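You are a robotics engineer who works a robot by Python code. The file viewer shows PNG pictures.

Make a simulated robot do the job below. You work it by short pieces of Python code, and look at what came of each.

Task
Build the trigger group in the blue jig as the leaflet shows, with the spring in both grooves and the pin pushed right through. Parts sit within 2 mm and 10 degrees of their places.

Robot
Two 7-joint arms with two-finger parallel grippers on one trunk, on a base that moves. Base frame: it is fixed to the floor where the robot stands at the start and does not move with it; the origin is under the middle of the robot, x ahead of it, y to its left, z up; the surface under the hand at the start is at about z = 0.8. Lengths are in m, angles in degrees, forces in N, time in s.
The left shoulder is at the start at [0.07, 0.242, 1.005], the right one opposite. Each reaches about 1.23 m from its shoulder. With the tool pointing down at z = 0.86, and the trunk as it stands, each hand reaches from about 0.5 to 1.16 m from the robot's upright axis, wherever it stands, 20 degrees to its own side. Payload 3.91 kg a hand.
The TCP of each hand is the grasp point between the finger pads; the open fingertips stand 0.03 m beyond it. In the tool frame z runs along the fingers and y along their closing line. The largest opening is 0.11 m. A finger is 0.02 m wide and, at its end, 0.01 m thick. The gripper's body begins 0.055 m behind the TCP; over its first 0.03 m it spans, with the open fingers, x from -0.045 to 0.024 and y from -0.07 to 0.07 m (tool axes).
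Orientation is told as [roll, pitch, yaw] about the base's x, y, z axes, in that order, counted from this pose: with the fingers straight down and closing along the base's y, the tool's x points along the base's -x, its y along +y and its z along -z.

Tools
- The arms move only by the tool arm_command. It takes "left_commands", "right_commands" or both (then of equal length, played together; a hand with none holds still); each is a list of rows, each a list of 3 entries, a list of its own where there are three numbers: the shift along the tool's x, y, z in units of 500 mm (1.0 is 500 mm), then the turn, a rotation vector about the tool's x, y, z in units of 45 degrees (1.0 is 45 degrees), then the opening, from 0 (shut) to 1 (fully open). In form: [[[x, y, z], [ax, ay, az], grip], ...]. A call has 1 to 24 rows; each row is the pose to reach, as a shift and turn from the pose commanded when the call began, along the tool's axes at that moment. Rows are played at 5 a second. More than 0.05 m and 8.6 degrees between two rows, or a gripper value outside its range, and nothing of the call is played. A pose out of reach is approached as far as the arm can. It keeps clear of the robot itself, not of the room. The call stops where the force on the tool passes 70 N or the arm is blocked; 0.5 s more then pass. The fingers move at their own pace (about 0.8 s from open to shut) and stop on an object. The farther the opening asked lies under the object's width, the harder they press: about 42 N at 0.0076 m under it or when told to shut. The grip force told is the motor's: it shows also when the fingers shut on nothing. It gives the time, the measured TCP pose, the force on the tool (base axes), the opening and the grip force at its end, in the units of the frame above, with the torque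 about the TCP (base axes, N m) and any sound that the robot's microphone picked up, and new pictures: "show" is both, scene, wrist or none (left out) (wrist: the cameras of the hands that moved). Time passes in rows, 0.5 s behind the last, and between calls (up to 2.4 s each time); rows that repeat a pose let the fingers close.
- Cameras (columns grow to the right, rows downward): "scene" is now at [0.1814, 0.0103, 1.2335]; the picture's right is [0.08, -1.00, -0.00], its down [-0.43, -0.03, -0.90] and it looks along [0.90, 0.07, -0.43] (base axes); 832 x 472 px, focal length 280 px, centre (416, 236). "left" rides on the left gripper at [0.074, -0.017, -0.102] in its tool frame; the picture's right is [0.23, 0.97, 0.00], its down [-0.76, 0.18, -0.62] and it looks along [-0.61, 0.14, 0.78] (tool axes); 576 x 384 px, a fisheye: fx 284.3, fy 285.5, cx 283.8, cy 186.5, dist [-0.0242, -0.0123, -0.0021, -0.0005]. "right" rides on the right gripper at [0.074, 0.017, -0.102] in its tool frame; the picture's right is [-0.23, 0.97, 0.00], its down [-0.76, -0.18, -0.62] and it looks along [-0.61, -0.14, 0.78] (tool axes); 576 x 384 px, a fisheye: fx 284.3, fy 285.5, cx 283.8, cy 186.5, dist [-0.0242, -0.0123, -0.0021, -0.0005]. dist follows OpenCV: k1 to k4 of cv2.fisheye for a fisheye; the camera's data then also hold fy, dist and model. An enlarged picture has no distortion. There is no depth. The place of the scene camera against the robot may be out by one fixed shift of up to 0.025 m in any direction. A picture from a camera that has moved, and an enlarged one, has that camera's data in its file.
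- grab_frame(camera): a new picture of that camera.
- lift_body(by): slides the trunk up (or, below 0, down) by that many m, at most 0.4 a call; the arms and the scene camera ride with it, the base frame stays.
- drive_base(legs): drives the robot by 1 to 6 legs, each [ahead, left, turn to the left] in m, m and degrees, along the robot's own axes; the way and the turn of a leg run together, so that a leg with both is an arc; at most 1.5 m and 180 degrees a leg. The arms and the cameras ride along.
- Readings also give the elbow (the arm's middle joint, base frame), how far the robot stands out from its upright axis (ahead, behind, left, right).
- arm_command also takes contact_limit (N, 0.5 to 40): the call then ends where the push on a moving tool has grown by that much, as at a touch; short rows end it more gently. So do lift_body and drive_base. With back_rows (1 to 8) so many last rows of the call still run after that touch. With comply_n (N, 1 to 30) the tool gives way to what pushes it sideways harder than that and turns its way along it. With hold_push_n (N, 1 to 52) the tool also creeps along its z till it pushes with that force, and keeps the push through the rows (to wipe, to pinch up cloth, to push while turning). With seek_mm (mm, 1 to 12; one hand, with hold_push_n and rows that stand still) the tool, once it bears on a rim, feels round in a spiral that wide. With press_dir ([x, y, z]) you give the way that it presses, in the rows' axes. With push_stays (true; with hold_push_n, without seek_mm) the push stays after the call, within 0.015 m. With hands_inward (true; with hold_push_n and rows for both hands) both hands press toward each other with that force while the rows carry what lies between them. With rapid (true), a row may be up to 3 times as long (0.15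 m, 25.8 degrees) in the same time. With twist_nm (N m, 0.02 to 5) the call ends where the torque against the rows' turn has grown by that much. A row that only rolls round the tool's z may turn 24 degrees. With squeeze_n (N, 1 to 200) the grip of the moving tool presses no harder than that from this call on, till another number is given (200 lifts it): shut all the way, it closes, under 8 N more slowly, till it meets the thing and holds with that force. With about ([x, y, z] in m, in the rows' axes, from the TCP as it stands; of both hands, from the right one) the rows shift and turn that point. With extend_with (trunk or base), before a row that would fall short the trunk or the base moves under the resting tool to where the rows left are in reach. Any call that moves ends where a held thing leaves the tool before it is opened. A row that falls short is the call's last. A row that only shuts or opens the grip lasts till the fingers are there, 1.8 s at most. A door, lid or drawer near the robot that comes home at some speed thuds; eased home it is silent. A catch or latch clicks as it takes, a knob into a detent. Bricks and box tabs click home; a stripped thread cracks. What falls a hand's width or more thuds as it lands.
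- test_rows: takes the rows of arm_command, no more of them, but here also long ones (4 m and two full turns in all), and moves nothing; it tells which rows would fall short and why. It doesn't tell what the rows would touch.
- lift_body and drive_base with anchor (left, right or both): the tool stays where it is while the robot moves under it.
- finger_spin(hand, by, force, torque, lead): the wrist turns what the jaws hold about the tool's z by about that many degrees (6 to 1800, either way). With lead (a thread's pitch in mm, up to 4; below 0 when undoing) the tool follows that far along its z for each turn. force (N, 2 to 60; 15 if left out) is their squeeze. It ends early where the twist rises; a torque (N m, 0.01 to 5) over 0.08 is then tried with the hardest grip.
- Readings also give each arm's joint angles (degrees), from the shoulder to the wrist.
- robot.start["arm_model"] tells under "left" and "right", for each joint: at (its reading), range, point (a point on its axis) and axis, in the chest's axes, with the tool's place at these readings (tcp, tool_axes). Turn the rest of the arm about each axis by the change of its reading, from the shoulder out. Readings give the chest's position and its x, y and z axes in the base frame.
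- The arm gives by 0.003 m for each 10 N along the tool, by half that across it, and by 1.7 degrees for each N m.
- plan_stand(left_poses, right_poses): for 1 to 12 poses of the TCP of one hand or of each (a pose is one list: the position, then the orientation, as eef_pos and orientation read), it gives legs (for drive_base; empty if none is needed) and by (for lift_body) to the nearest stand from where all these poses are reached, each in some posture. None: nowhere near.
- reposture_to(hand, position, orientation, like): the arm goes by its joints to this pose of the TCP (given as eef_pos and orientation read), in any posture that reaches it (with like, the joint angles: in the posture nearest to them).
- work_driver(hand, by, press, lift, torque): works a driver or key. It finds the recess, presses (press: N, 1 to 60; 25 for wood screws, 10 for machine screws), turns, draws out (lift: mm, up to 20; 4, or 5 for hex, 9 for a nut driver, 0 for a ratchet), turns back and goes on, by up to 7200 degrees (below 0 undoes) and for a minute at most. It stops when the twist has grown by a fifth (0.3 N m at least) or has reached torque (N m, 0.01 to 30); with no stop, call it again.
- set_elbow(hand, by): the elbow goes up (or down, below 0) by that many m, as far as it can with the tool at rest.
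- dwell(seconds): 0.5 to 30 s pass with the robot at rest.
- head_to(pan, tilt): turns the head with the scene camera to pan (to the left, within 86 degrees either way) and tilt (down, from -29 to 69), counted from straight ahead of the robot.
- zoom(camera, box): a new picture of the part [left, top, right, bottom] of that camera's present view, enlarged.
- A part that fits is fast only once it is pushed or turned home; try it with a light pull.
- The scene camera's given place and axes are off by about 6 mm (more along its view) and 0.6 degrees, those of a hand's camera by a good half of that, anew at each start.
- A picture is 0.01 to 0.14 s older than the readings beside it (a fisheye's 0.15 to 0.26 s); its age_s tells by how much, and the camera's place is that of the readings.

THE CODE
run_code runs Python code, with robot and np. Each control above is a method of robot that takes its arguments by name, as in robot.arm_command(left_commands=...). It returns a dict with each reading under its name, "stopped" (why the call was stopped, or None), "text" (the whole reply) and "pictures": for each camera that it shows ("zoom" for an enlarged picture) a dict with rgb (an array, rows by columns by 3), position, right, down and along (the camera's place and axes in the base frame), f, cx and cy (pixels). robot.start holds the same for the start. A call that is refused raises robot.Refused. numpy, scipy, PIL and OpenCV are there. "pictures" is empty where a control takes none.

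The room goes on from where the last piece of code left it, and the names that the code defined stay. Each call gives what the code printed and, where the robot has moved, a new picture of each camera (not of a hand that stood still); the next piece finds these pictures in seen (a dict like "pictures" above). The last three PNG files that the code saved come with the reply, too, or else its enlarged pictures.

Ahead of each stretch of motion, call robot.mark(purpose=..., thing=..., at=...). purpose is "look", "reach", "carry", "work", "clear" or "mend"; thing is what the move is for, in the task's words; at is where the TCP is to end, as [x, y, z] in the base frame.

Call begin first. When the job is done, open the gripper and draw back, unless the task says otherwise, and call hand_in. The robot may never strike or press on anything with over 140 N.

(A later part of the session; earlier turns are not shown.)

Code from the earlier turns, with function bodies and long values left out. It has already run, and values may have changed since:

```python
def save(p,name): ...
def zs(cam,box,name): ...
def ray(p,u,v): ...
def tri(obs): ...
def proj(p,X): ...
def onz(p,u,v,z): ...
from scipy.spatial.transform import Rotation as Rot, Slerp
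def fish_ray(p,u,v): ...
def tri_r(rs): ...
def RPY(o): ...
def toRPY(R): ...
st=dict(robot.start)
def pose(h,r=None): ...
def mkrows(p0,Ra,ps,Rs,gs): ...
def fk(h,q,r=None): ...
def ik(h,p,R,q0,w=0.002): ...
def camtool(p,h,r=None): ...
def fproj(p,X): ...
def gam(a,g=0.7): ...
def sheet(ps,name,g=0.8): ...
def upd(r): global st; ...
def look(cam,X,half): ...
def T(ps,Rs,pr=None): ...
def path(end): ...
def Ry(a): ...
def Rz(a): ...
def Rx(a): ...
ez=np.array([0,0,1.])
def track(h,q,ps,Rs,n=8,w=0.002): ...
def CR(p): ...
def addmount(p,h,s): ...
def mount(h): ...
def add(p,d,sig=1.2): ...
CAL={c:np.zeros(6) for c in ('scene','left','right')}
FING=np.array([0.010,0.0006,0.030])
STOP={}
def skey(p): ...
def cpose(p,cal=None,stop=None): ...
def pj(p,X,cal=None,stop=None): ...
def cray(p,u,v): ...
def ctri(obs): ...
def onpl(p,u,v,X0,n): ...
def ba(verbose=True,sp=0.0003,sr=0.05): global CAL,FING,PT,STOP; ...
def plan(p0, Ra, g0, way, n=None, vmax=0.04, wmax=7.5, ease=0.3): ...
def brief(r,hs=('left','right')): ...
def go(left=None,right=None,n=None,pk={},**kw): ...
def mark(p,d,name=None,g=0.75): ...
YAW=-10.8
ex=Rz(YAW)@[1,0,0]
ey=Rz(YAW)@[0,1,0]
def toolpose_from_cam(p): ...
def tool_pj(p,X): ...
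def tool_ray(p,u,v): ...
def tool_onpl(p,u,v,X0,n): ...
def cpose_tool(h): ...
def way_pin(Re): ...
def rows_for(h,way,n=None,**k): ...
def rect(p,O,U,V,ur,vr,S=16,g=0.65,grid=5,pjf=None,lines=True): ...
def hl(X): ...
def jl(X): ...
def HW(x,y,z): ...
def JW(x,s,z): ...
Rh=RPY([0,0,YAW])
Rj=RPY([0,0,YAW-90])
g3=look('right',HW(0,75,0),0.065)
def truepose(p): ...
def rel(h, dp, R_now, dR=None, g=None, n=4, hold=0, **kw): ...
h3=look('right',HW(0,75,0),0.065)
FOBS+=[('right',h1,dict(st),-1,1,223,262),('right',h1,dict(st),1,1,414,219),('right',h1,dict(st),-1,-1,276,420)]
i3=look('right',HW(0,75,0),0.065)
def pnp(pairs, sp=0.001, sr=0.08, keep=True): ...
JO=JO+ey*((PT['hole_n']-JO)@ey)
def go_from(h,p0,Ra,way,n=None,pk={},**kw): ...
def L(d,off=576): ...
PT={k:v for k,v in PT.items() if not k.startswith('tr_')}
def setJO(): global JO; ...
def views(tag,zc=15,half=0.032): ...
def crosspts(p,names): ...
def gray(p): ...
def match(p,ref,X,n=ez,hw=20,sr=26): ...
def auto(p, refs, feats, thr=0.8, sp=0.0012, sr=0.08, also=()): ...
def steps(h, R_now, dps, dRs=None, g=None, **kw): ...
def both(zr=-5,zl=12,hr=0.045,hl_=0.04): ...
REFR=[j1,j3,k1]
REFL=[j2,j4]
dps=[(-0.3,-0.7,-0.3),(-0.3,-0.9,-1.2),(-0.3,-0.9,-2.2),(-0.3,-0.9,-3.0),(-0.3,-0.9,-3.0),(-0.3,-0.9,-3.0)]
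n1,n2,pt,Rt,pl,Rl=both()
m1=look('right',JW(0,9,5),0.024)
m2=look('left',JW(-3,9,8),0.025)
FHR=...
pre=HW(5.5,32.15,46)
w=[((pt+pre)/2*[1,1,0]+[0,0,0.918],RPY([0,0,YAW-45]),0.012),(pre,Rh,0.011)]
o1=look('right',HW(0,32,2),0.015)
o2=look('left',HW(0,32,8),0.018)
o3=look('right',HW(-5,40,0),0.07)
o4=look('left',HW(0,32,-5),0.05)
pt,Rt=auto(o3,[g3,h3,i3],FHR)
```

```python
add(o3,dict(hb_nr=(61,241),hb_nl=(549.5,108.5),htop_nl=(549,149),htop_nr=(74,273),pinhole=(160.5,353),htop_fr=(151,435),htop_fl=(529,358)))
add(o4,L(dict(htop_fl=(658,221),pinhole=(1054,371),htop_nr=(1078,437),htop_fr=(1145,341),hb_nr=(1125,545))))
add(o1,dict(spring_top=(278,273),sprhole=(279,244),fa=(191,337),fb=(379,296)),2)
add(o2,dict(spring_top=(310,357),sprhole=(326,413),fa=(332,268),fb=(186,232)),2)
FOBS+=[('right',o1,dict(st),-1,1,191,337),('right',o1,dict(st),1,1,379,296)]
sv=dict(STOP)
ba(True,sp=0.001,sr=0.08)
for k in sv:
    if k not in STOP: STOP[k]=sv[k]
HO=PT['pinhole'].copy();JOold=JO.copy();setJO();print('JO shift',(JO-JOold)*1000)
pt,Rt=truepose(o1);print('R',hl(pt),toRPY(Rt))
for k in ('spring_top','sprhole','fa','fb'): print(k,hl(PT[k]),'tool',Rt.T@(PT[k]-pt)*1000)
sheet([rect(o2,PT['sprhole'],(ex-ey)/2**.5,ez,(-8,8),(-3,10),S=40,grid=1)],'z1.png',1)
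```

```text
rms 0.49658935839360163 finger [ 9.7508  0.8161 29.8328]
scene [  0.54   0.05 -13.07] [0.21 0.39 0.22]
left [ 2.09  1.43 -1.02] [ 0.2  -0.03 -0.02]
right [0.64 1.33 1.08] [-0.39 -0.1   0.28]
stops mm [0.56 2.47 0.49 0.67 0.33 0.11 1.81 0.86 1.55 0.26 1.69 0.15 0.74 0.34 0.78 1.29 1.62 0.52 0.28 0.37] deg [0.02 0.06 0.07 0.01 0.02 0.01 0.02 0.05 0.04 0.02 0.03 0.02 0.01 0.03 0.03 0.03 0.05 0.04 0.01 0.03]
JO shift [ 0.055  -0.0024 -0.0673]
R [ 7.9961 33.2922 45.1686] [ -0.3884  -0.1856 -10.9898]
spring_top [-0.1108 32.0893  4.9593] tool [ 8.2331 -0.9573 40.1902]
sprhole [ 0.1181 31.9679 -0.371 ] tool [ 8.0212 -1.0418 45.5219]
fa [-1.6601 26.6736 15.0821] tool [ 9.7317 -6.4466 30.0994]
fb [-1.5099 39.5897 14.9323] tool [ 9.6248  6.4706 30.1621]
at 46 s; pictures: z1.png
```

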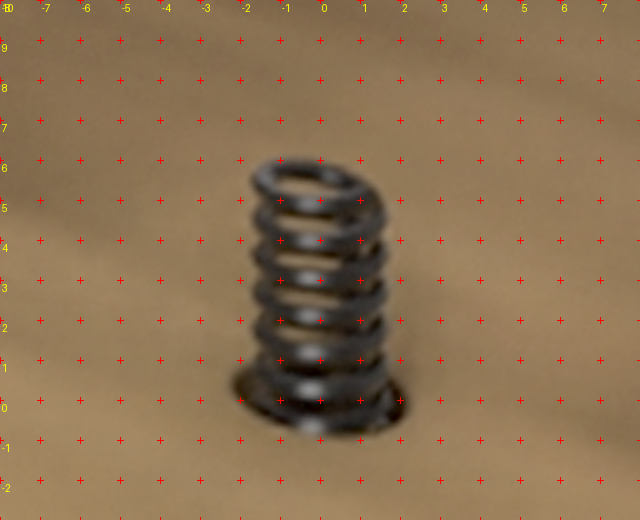

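```python
def hsteps(h,R_now,dps,**kw): return steps(h,R_now,[(a,-b,c) for a,b,c in dps],**kw)
FHR=[(PT[k],ez) for k in ('hb_nl','hb_nr','htop_nl','htop_nr','htop_fr','pinhole')]+[(HW(*a),ez) for a in [(-16.6,58.9,-0.4),(-16.6,65.4,-0.4),(-11,94,-0.6),(8,101,-0.6),(-11,101,-0.6),(8,94,-0.6),(-40,-33,-30)]]
FHL=[(PT[k],ez) for k in ('hb_nr','htop_nr','htop_fr','pinhole','htop_fl')]+[(HW(*a),ez) for a in [(-16.6,58.9,-0.4),(-11,94,-0.6),(-11,101,-0.6),(8,101,-0.6),(-30,-16,-30)]]
def hboth():
    a=look('right',HW(-5,40,0),0.07);b=look('left',HW(0,32,-5),0.05)
    pt,Rt=auto(a,[o3],FHR);print('R',hl(pt),toRPY(Rt))
    pl,Rl=auto(b,[o4],FHL)
    return a,b,pt,Rt
def tips(pt,Rt,w): return {'_%d'%i:pt+Rt@np.array([sx*FING[0],sy*(w/2+FING[1]),0.0301]) for i,(sx,sy) in enumerate([(1,1),(1,-1),(-1,1),(-1,-1)])}
d=np.array([-2.6,-1.0,-11.0])
r=hsteps('right',Rt,[d*[0.5,0.5,0.2],d*[0.9,0.9,0.55],d*[1,1,0.85],d,d],g=[0.010,0.009,0.008,0.008,0.008])
a,b,pt,Rt=hboth()
q1=look('right',HW(0,32,2),0.015);q2=look('left',HW(0,32,8),0.018)
print('spring top in tool',Rt.T@(PT['spring_top']-pt)*1000)
tp=tips(pt,Rt,r['right_gripper_width']);tp['_s']=PT['spring_top']
sheet([mark(q1,tp,g=0.6),mark(q2,tp,g=0.6)],'z1.png',1)
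```

```text
t 47.5 stopped None
right [0.7216, 0.0533, 0.8685] [-0.3, -0.1, -10.7] F [0.5, 0.0, -0.2] T [0.01, -0.01, -0.01] w 0.0094 gf 0.0 elbow [0.3606, -0.3029, 1.0733]
["right joints allow a turn about the tool's z of: [300.0, -50.0]"]
auto right 13 pts; corr [0.19 1.34 0.58] [-0.01  0.01 -0.01] res [0.2 0.3 1.9 1.5 3.5 0.1 0.3 0.2 0.3 0.3 0.4 0.7 0.5]
R [ 3.9123 32.6034 34.2556] [ -0.2613   0.0125 -10.6648]
auto left 9 pts; corr [ 0.68 -0.42 -0.43] [ 0.01 -0.    0.03] res [0.1 0.1 0.1 0.1 0.  0.1 0.  0.1 0. ]
spring top in tool [ 4.0179 -0.371  29.2992]
at 48 s; pictures: scene, right, z1.png
```

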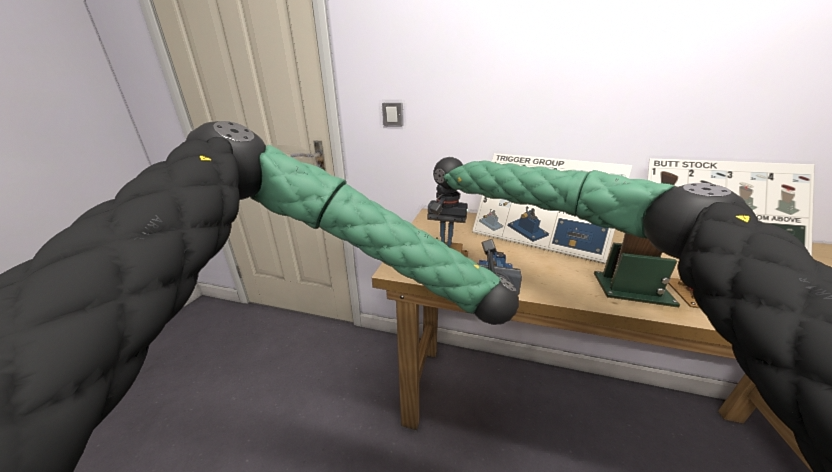

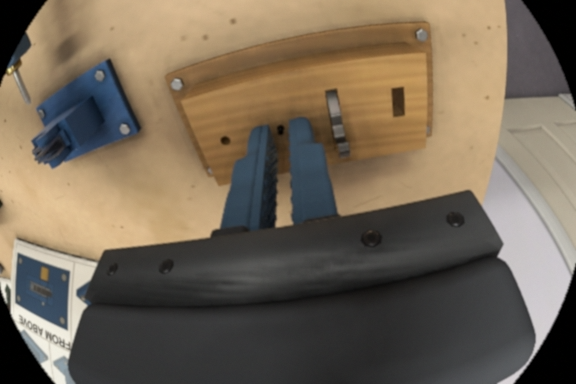

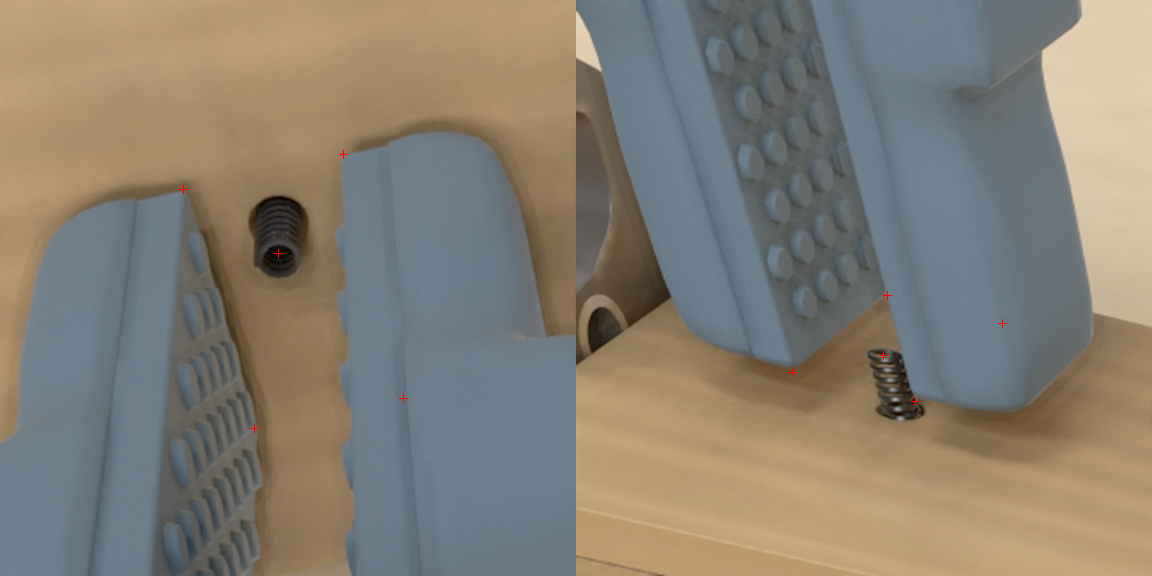

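```python
d=np.array([1.5,-0.4,-1.5])
r=hsteps('right',Rt,[d*0.6,d])
a,b,pt,Rt=hboth()
q1=look('right',HW(0,32,2),0.015);q2=look('left',HW(0,32,8),0.018)
print('spring top in tool',Rt.T@(PT['spring_top']-pt)*1000)
tp=tips(pt,Rt,r['right_gripper_width']);tp['_s']=PT['spring_top']
sheet([mark(q1,tp,g=0.6),mark(q2,tp,g=0.6)],'z1.png',1)
```

```text
t 48.2 stopped None
right [0.7239, 0.0535, 0.8689] [-0.3, -0.1, -10.7] F [0.4, 0.0, -0.1] T [0.0, -0.02, -0.01] w 0.0094 gf 0.2 elbow [0.3578, -0.2999, 1.0734]
["right joints allow a turn about the tool's z of: [310.0, -50.0]"]
auto right 13 pts; corr [-1.22 -0.93 -0.58] [ 0.02 -0.02  0.02] res [0.3 0.6 2.  0.7 2.5 0.3 0.2 0.1 0.3 0.3 0.4 0.6 0.8]
R [ 5.2758 32.2764 33.4823] [ -0.2398   0.0667 -10.6292]
auto left 9 pts; corr [0.21 0.04 0.21] [-0.    0.01 -0.02] res [0.1 0.2 0.1 0.2 0.2 0.5 0.1 0.5 0.1]
spring top in tool [ 5.3539 -0.0517 28.5297]
at 48 s; pictures: scene, z1.png
```

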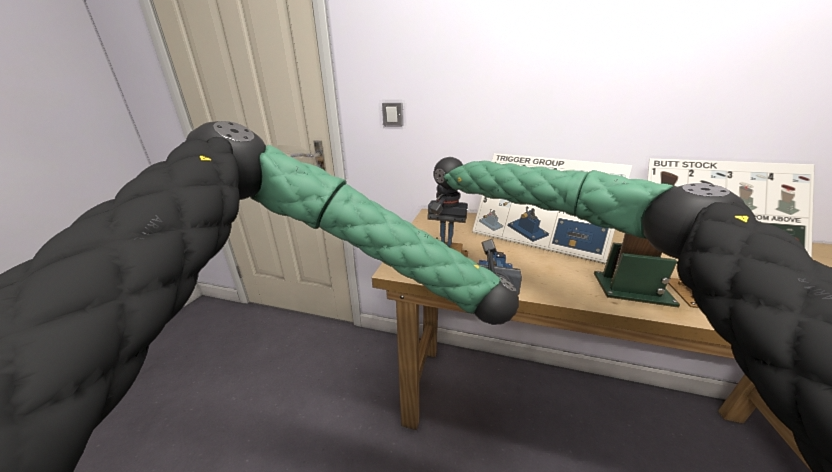

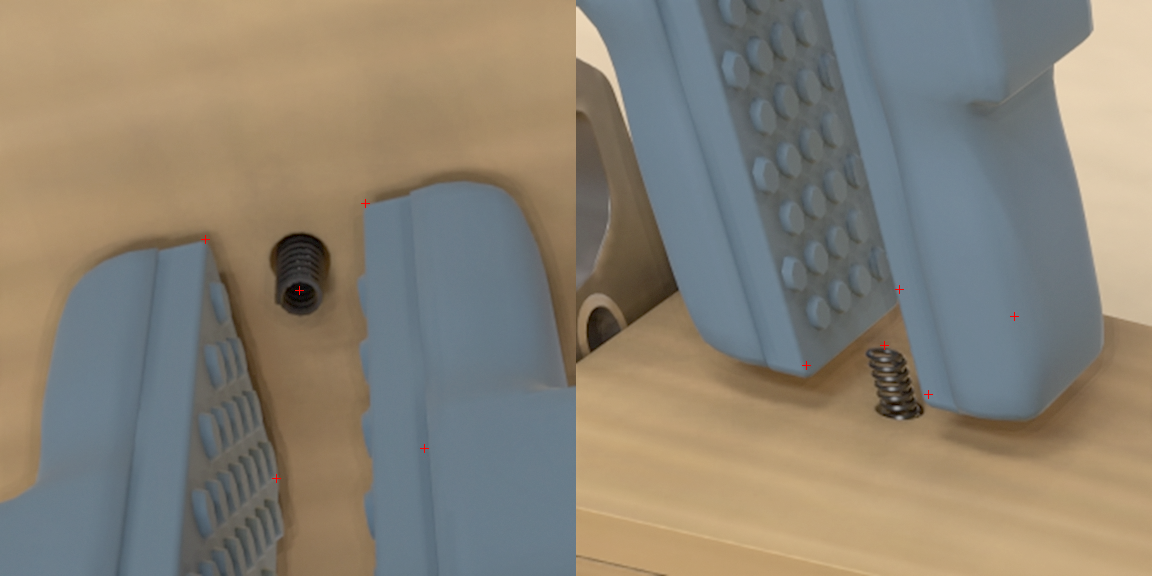

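```python
r=hsteps('right',Rt,[(0,0,-0.6),(0,0,-0.6),(0,0,-0.6),(0,0,-0.6)],g=[0.008,0.0015,0.0015,0.0015])
a,b,pt,Rt=hboth()
q1=look('right',HW(0,32,2),0.015);q2=look('left',HW(0,32,8),0.018)
print('spring top in tool',Rt.T@(PT['spring_top']-pt)*1000, skey(q2)==skey(b))
tp=tips(pt,Rt,r['right_gripper_width']);tp['_s']=PT['spring_top']
sheet([mark(q1,tp,g=0.6),mark(q2,tp,g=0.6)],'z1.png',1)
```

```text
t 49.3 stopped None
right [0.723, 0.0519, 0.8691] [-0.3, 0.0, -10.7] F [0.3, 0.4, 0.4] T [0.03, 0.02, 0.02] w 0.0013 gf 42.0 elbow [0.3592, -0.3038, 1.0736]
["right joints allow a turn about the tool's z of: [310.0, -50.0]"]
auto right 13 pts; corr [ 1.    0.22 -0.  ] [-0.    0.    0.01] res [0.2 0.4 2.4 1.3 2.  0.3 0.2 0.2 0.2 0.3 0.2 0.4 0.5]
R [ 6.059  31.7648 32.9423] [ -0.2188  -0.0194 -10.6945]
auto left 9 pts; corr [0.13 0.07 0.45] [-0.01  0.01 -0.01] res [0.1 0.  0.1 0.1 0.1 0.  0.  0.1 0. ]
spring top in tool [ 6.1786  0.4427 27.9794] True
at 49 s; pictures: scene, right, z1.png
```

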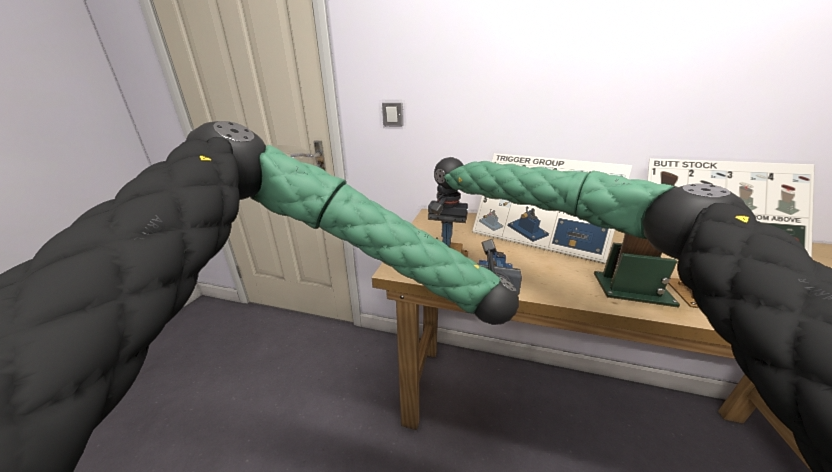

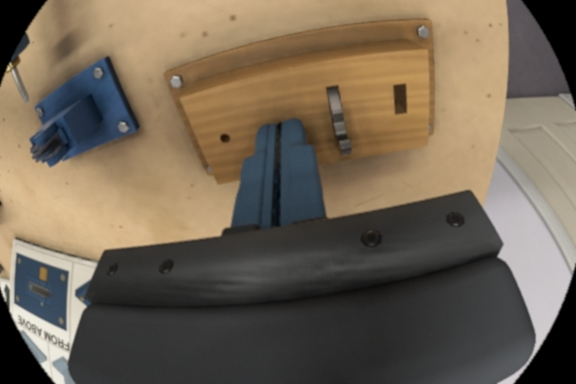

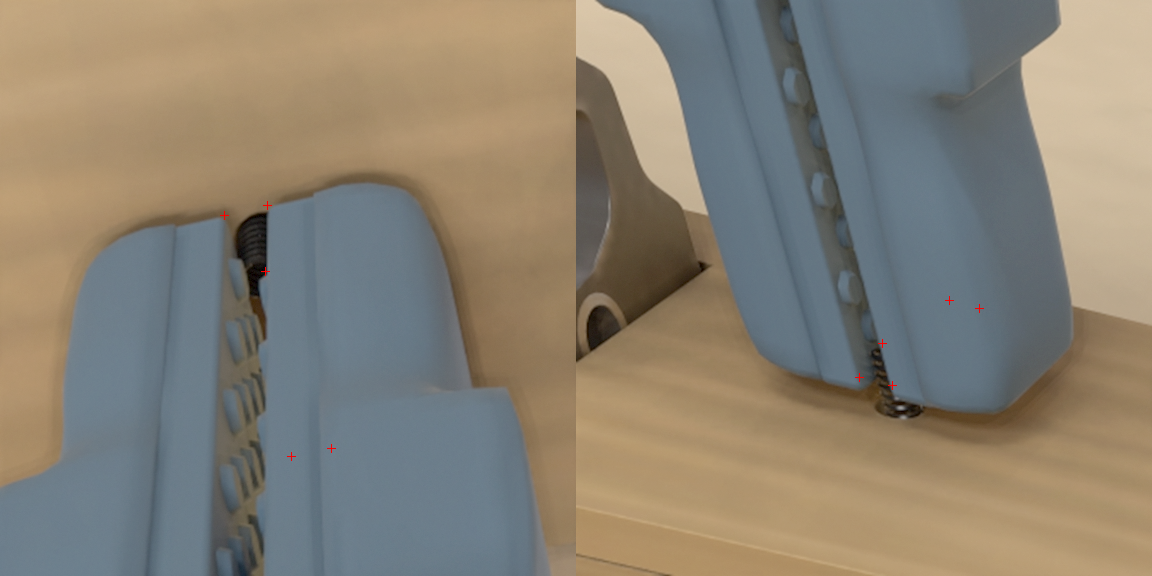

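```python
print(skey(o4),skey(b),STOP[skey(o4)]*1000)
TP_spr=(pt,Rt)
robot.mark(purpose='carry',thing='spring',at=list(map(float,JW(0.4,19.3,42))))
r=hsteps('right',Rt,[(0,0,1.5),(0,0,5),(0,0,10),(0,0,15)])
a,b,pt,Rt=hboth()
Xs=pt+Rt@np.array([0.006,0,0.033])
q1=look('right',Xs,0.012);q2=look('left',Xs,0.018)
tp=tips(pt,Rt,r['right_gripper_width']);tp['_s']=PT['sprhole']
sheet([mark(q1,tp,g=0.6),mark(q2,tp,g=0.6)],'z1.png',1)
sheet([rect(q2,pt+Rt@np.array([0.0062,0,0.030]),(ex-ey)/2**.5,ez,(-8,8),(-12,4),S=36,grid=1)],'z2.png',1)
```

```text
('left', np.float64(0.4796), np.float64(-0.0257), np.float64(0.9534), np.float64(0.6027), np.float64(-0.2638), np.float64(-0.7531)) ('left', np.float64(0.4795), np.float64(-0.0257), np.float64(0.9535), np.float64(0.6028), np.float64(-0.2638), np.float64(-0.7531)) [ 0.2078  0.0379  0.2122 -0.0693  0.1313 -0.3178]
t 50.4 stopped stopped in row 4 (right hand): the held thing left the tool; the commanded pose is now the measured one
right [0.7226, 0.0522, 0.8721] [-0.3, 0.0, -10.7] F [0.4, 0.7, -0.3] T [-0.02, -0.03, -0.02] w 0.0 gf 31.0 elbow [0.3608, -0.304, 1.0791]
["right joints allow a turn about the tool's z of: [310.0, -50.0]", 'stopped in row 4 (right hand): the held thing left the tool; the commanded pose is now the measured one']
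auto right 13 pts; corr [ 0.01 -0.4  -0.39] [ 0.   -0.01 -0.03] res [0.4 0.2 1.6 1.1 1.2 0.3 0.2 0.1 0.2 0.3 0.3 0.3 0.2]
R [ 6.131  31.31   36.7576] [ -0.1428  -0.033  -10.6729]
auto left 9 pts; corr [0.03 0.06 0.4 ] [-0.01  0.01 -0.01] res [0.1 0.1 0.1 0.1 0.1 0.1 0.1 0.  0.1]
at 50 s; pictures: scene, right, z1.png, z2.png
```

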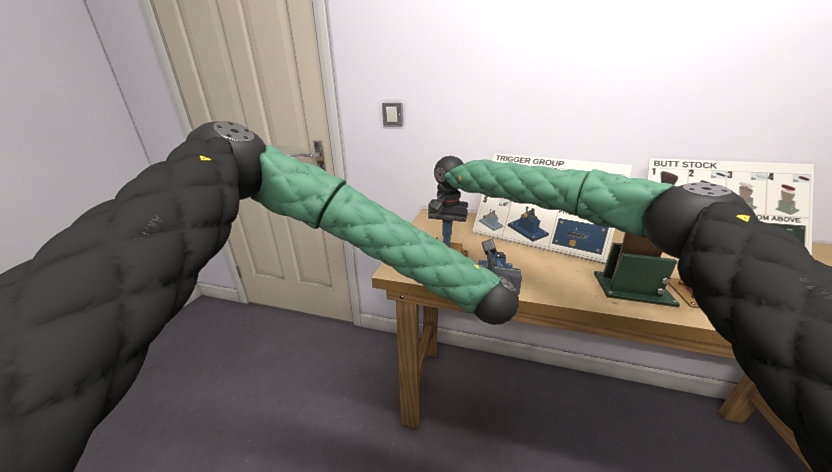

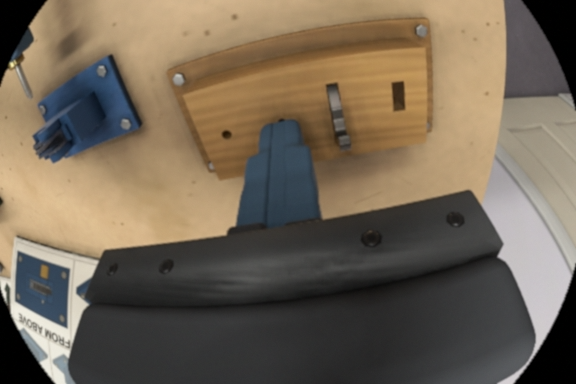

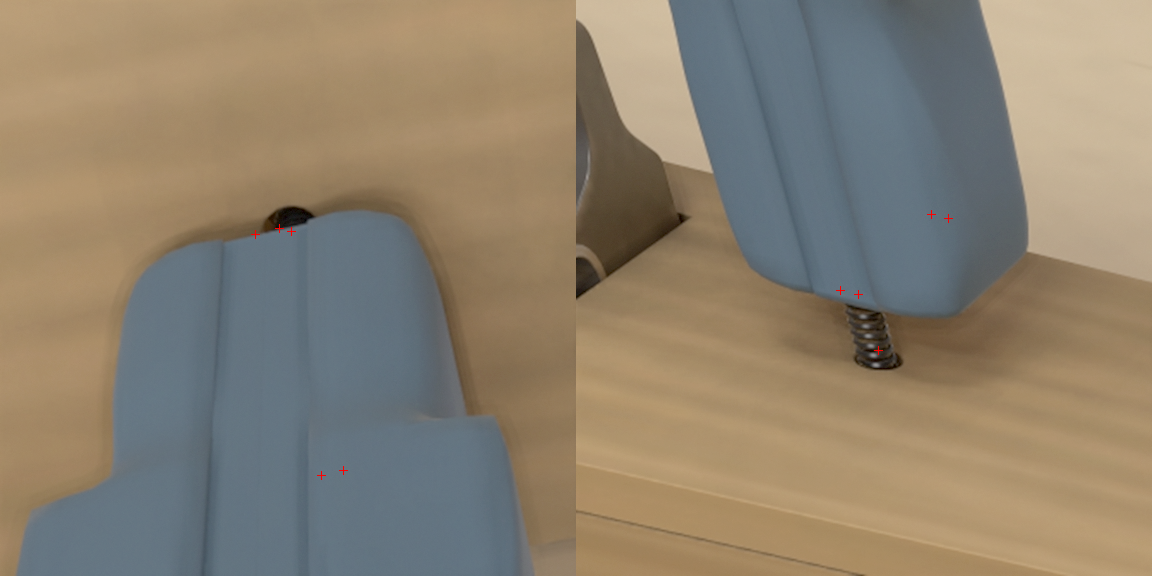

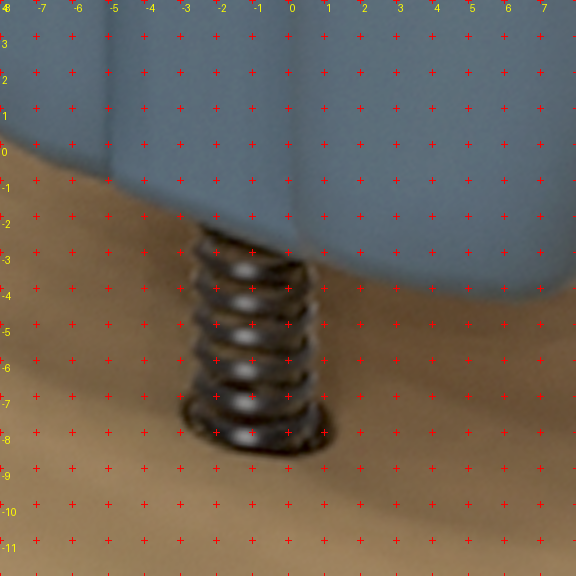

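```python
_cpose_old=cpose
def cpose(p,cal=None,stop=None):
    if stop is None and 'corr' in p: s_=p['corr']
    else: s_=(stop if stop is not None else STOP).get(skey(p),np.zeros(6))
    c=(cal or CAL)[p['cam']]+s_
    R=CR(p);return p['position']+R@c[:3],R@Rot.from_rotvec(c[3:]).as_matrix()
sv=dict(STOP);ba(False,sp=0.001,sr=0.08)
for k in sv:
    if k not in STOP: STOP[k]=sv[k]
for p in [o3,o4,o1,o2,g3,h3,i3]+REFR+REFL: p['corr']=STOP[skey(p)].copy()
robot.mark(purpose='mend',thing='spring',at=list(map(float,HW(5.7,32.1,32))))
d=np.array([-0.4,0.75,-4.9])
r=hsteps('right',Rt,[(0,0,0),(0,0.2,0),d*[0.6,0.8,0.35],d*[1,1,0.8],d,d],g=[0.008]*6)
a,b,pt,Rt=hboth()
def sprview():
    q1=look('right',HW(0,32,2),0.015);q2=look('left',HW(0,32,8),0.018)
    print('spring top in tool',Rt.T@(PT['spring_top']-pt)*1000,'hole',Rt.T@(PT['sprhole']-pt)*1000)
    tp=tips(pt,Rt,st['right_gripper_width']);tp['_s']=PT['spring_top'];tp['_h']=PT['sprhole']
    sheet([mark(q1,tp,g=0.6),mark(q2,tp,g=0.6)],'z1.png',1);return q1,q2
q1,q2=sprview()
```

```text
t 52.0 stopped None
right [0.7229, 0.0519, 0.865] [-0.3, 0.0, -10.8] F [-0.1, 0.0, 0.1] T [0.0, -0.02, 0.03] w 0.0081 gf 0.0 elbow [0.3588, -0.3077, 1.0741]
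["right joints allow a turn about the tool's z of: [310.0, -50.0]"]
auto right 13 pts; corr [-0.39  1.89 -1.31] [-0.01  0.01 -0.04] res [0.1 0.1 4.  1.5 2.7 0.1 0.2 0.2 0.3 0.2 0.3 0.5 0.3]
R [ 5.5991 31.0074 31.9561] [ -0.1965   0.093  -10.6661]
auto left 9 pts; corr [ 0.6  -0.41 -0.26] [0.01 0.   0.03] res [0.1 0.1 0.  0.1 0.  0.1 0.  0.1 0.1]
spring top in tool [ 5.6635  1.1879 27.0022] hole [ 5.4263  1.0843 32.3325]
at 52 s; pictures: scene, right, z1.png
```

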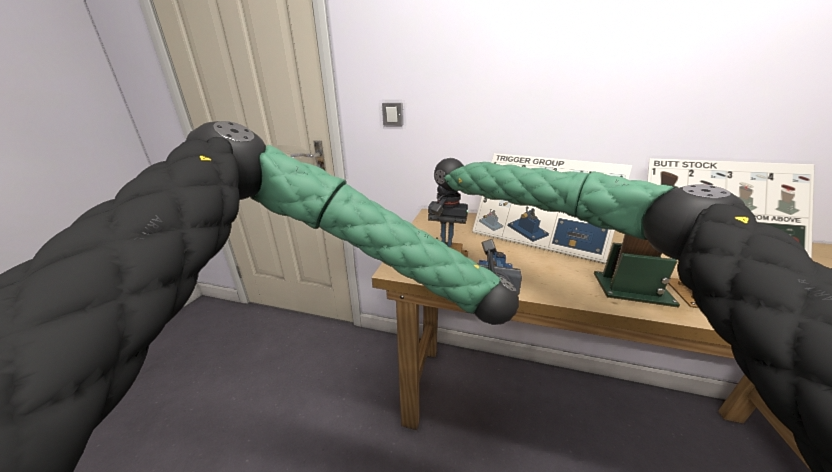

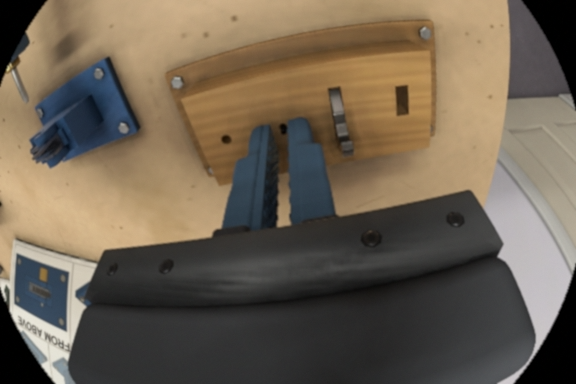

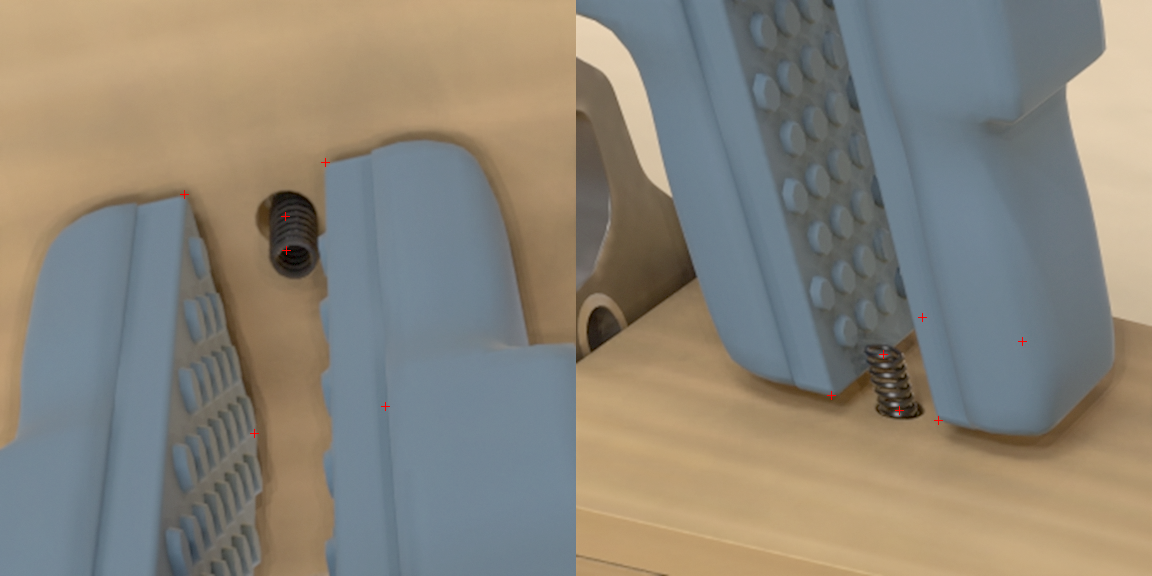

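```python
r=hsteps('right',Rt,[(0.2,1.0,0),(0.3,1.5,0)])
a,b,pt,Rt=hboth();q1,q2=sprview()
```

```text
t 52.6 stopped None
right [0.7234, 0.0534, 0.8655] [-0.3, 0.0, -10.8] F [0.4, 0.7, -0.6] T [0.0, -0.01, 0.02] w 0.0081 gf 0.1 elbow [0.3581, -0.3015, 1.074]
["right joints allow a turn about the tool's z of: [310.0, -50.0]"]
auto right 13 pts; corr [-0.76  0.22  0.31] [-0.   -0.    0.01] res [0.2 0.5 2.6 1.  2.  0.3 0.2 0.2 0.3 0.2 0.4 0.6 0.6]
R [ 5.592  31.73   31.3398] [ -0.2386   0.1138 -10.6668]
auto left 9 pts; corr [ 0.67 -0.42 -0.25] [0.01 0.   0.03] res [0.1 0.1 0.  0.1 0.  0.1 0.  0.1 0. ]
spring top in tool [ 5.6495  0.4824 26.39  ] hole [ 5.4104  0.3827 31.7203]
at 53 s; pictures: scene, z1.png
```

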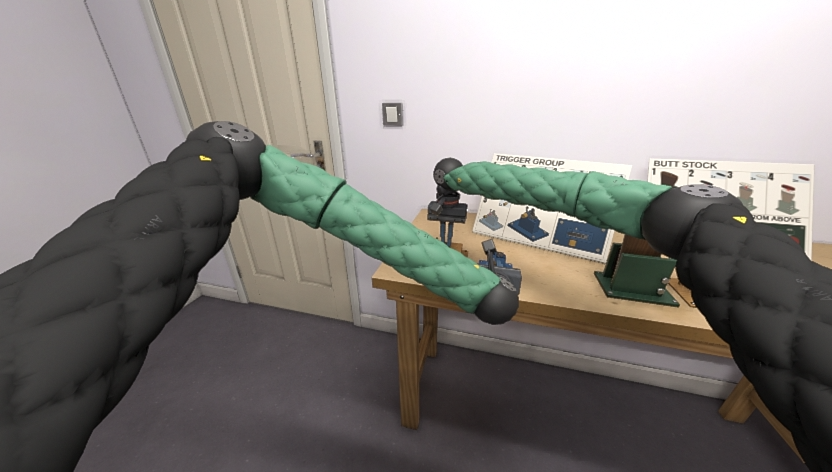

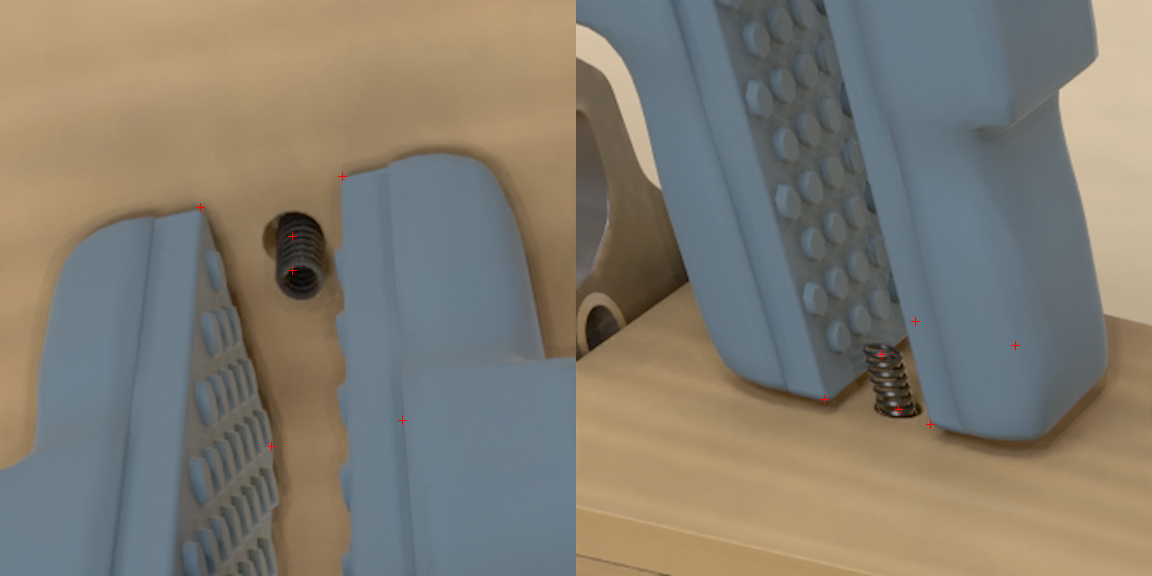

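```python
r=hsteps('right',Rt,[(0,0.4,0.9)]*9,g=[0.008]+[0.0]*8,squeeze_n=6)
a,b,pt,Rt=hboth();q1,q2=sprview()
```

```text
t 54.7 stopped None
right [0.7242, 0.0531, 0.8678] [-0.3, 0.3, -10.6] F [-1.2, -1.3, 0.0] T [-0.07, -0.01, -0.02] w 0.0027 gf 8.8 elbow [0.3588, -0.2994, 1.0717]
["right joints allow a turn about the tool's z of: [310.0, -50.0]"]
auto right 13 pts; corr [-0.23  0.77 -0.8 ] [-0.01 -0.01  0.02] res [0.2 0.4 2.3 1.2 2.2 0.3 0.2 0.1 0.2 0.3 0.3 0.4 0.6]
R [ 5.9986 32.7056 32.6447] [ -0.2912   0.2807 -10.6433]
auto left 9 pts; corr [ 0.58 -0.41 -0.17] [0.01 0.   0.03] res [0.1 0.1 0.1 0.1 0.  0.1 0.1 0.1 0.1]
spring top in tool [ 5.9753 -0.4587 27.7177] hole [ 5.7207 -0.5536 33.0474]
at 55 s; pictures: scene, right, z1.png
```

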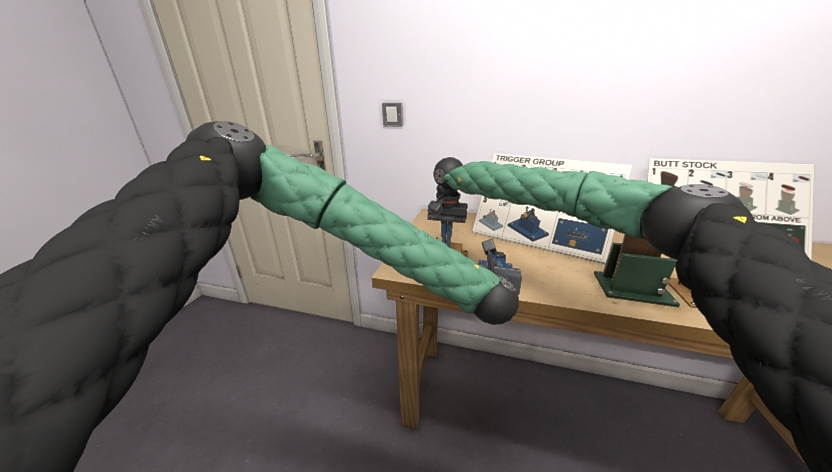

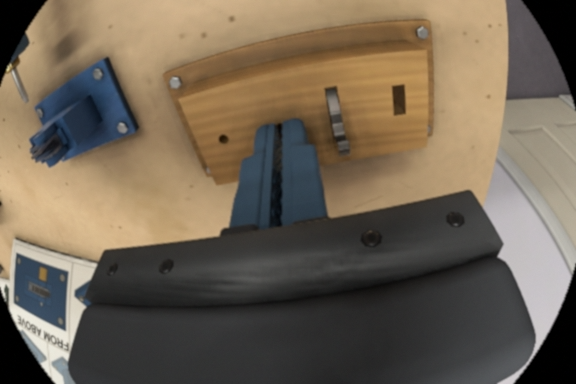

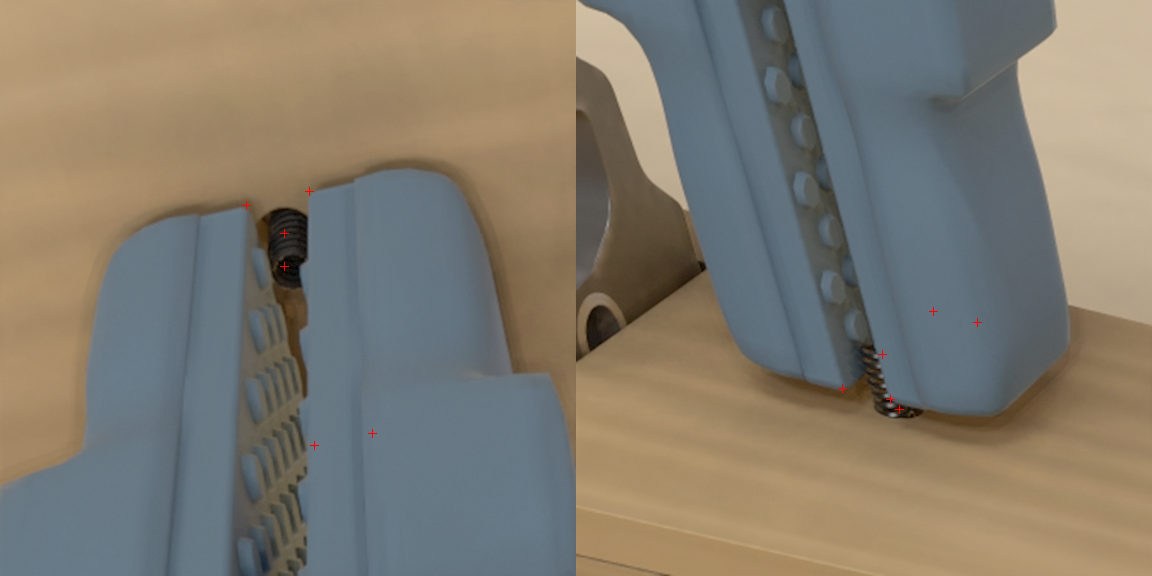

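```python
robot.mark(purpose='carry',thing='spring',at=list(map(float,JW(0.4,19.3,42))))
r=hsteps('right',Rt,[(-0.2,-0.4,0.5),(-0.2,-0.4,1.7),(-0.2,-0.4,3.3),(-0.2,-0.4,5.5),(-0.2,-0.4,9),(0,0,14)])
a,b,pt,Rt=hboth()
Xs=pt+Rt@np.array([0.006,0,0.033])
q1=look('right',Xs,0.012);q2=look('left',Xs,0.018)
tp=tips(pt,Rt,r['right_gripper_width']);tp['_s']=PT['sprhole']
sheet([mark(q1,tp,g=0.6),mark(q2,tp,g=0.6)],'z1.png',1)
sheet([rect(q2,pt+Rt@np.array([0.0057,0,0.030]),(ex-ey)/2**.5,ez,(-8,8),(-12,4),S=36,grid=1)],'z2.png',1)
```

```text
t 56.4 stopped None
right [0.7241, 0.055, 0.8816] [-0.2, -0.1, -10.7] F [-1.0, 0.1, 0.8] T [-0.02, 0.02, -0.01] w 0.0027 gf 8.7 elbow [0.36, -0.3007, 1.0772]
["right joints allow a turn about the tool's z of: [310.0, -50.0]"]
auto right 13 pts; corr [-0.05  0.16  0.17] [-0.01 -0.01  0.01] res [0.1 0.1 0.3 0.2 0.3 0.2 0.1 0.  0.2 0.  0.1 0.1 0.3]
R [ 5.6867 34.9247 46.7957] [ -0.1566  -0.0495 -10.6475]
auto left 9 pts; corr [ 0.73 -0.38 -0.56] [ 0.01 -0.01  0.03] res [0.1 0.1 0.1 0.1 0.  0.1 0.  0.1 0.1]
at 56 s; pictures: scene, right, z1.png, z2.png
```

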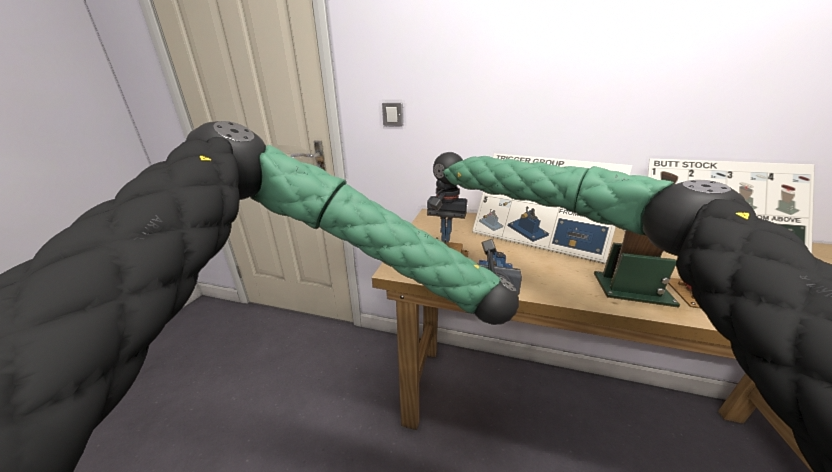

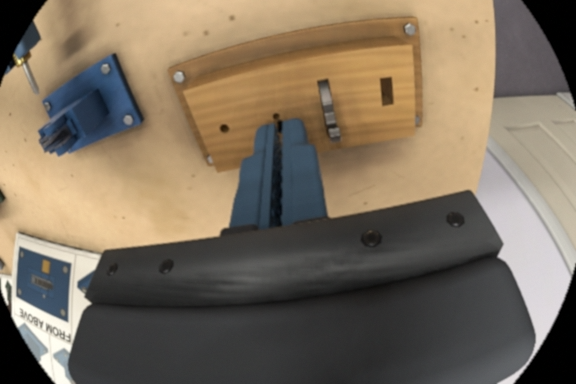

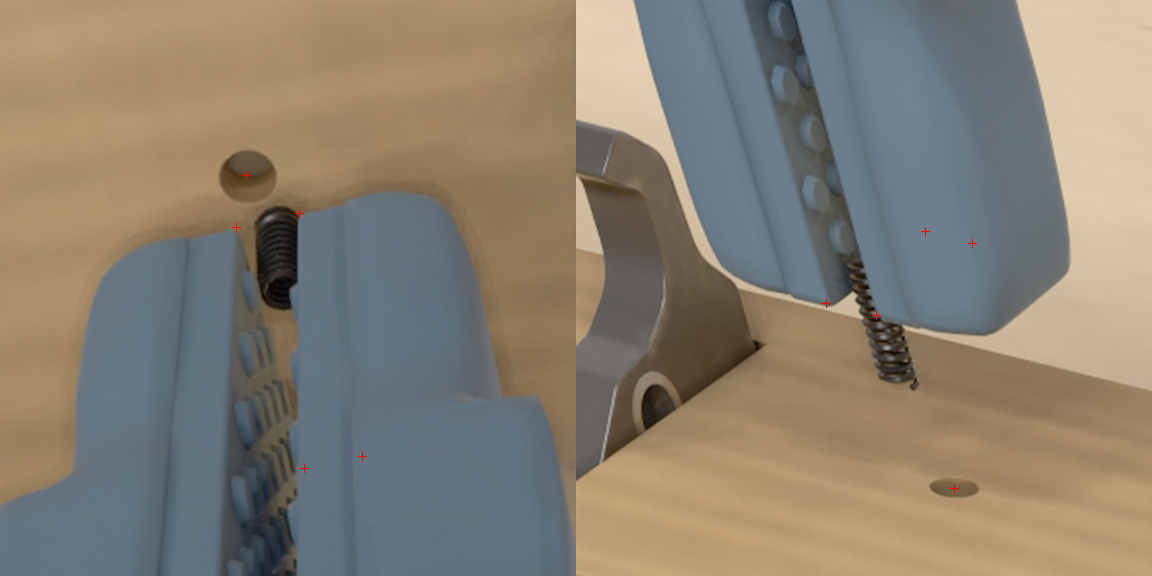

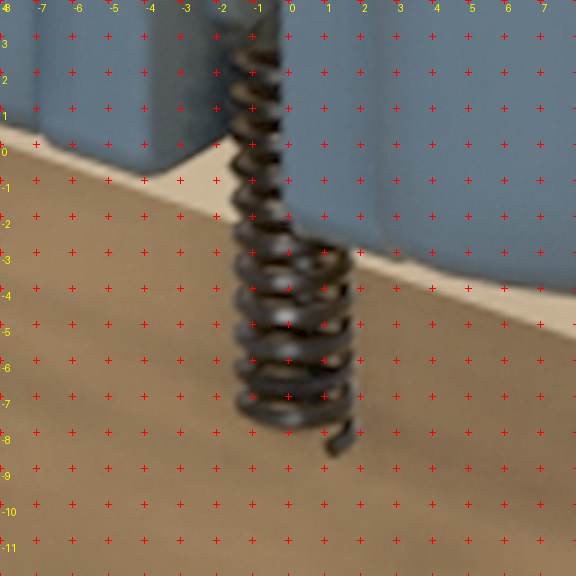

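```python
hov=JW(0.4,18.7,56)
w=[(np.array([0.700,0.005,0.922]),RPY([0,0,YAW-33]),0),(JW(1,10,80),RPY([0,0,YAW-82]),0),(hov,Rj,0)]
ps,Rs,gs=plan(pt,Rt,0,w,n=20)
for p,R in zip(ps,Rs): print(np.round(jl(p+R@np.array([0.0055,0,0.0375])),1),end=' ')
print()
print(robot.test_rows(right_commands=mkrows(pt,Rt,ps,Rs,gs))['text'])
```

```text
[ 39.8 143.1   2.3] [ 39.3 140.7   5.3] [ 38.3 136.7  10.2] [ 36.9 130.8  17.1] [ 34.9 123.   25.3] [ 32.6 113.8  33.2] [ 30.2 104.1  38.8] [27.6 93.9 41.1] [24.4 82.7 41.5] [20.5 70.1 41.7] [16.2 56.7 42. ] [11.8 43.  42.2] [ 7.6 29.6 42.3] [ 4.1 17.  42.4] [ 1.6  6.  42.5] [ 0.4 -2.2 42.5] [ 0.2 -7.5 39.1] [  0.2 -10.5  29.2] [  0.3 -12.2  22.3] [  0.4 -13.2  18.5] 
every row is in reach
at 56 s; pictures: scene
```

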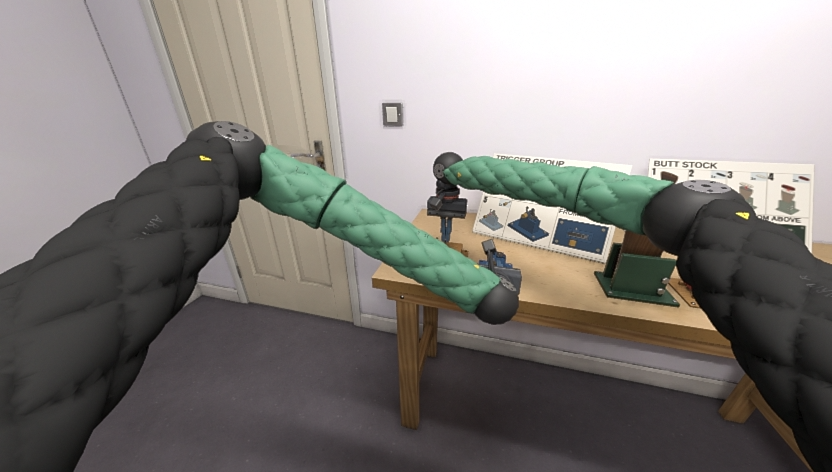

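```python
ps=list(ps);Rs=list(Rs)
ps=ps[:-1]+[ps[-1]+[0,0,0.001],ps[-1]];Rs=Rs+[Rs[-1]]
r=upd(robot.arm_command(right_commands=mkrows(pt,Rt,ps,Rs,[0]*len(ps))));brief(r,['right'])
l1,l2,pt,Rt,pl,Rl=both()
def jspr():
    m1=look('right',JW(0,12,8),0.014);m2=look('left',JW(0,13,12),0.017)
    Xb=pt+Rt@np.array([0.0055,0,0.0375]);print('spring bottom',jl(Xb))
    tp=tips(pt,Rt,st['right_gripper_width']);tp['_b']=Xb
    sheet([mark(m1,tp,g=0.5),mark(m2,tp,g=0.6)],'z1.png',1)
    sheet([rect(m2,JW(jl(Xb)[0],0,0),-ey,ez,(2,26),(0,30),S=22,grid=2),rect(m1,JW(0,0,4.0),ex,ey,(-10,10),(-28,2),S=22,grid=2,g=0.45)],'z2.png',1)
    return m1,m2
m1,m2=jspr()
```

```text
t 60.9 stopped None
right [0.6491, -0.0987, 0.8981] [-0.2, 0.0, -100.9] F [-0.1, -0.2, -0.2] T [0.01, -0.03, 0.01] w 0.0027 gf 9.0 elbow [0.2865, -0.451, 1.1073]
["right joints allow a turn about the tool's z of: [210.0, -140.0]"]
auto right 11 pts; corr [-0.6  -0.93  0.62] [ 0.03 -0.   -0.02] res [0.1 0.2 0.2 0.2 0.4 0.5 0.3 0.4 0.2 0.2 0.3]
R [  0.825  -20.1513  55.2205] [  -0.3605   -0.0422 -100.8068]
auto left 10 pts; corr [ 0.97 -0.24 -0.75] [ 0.01  0.03 -0.01] res [0.3 0.3 0.5 0.5 0.3 0.1 0.5 0.6 0.4 0.3]
L [-94.7105   0.075   17.7255] [  0.8736  78.2159 169.9025]
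spring bottom [  0.5897 -14.6789  17.7172]
at 61 s; pictures: scene, right, z1.png, z2.png
```

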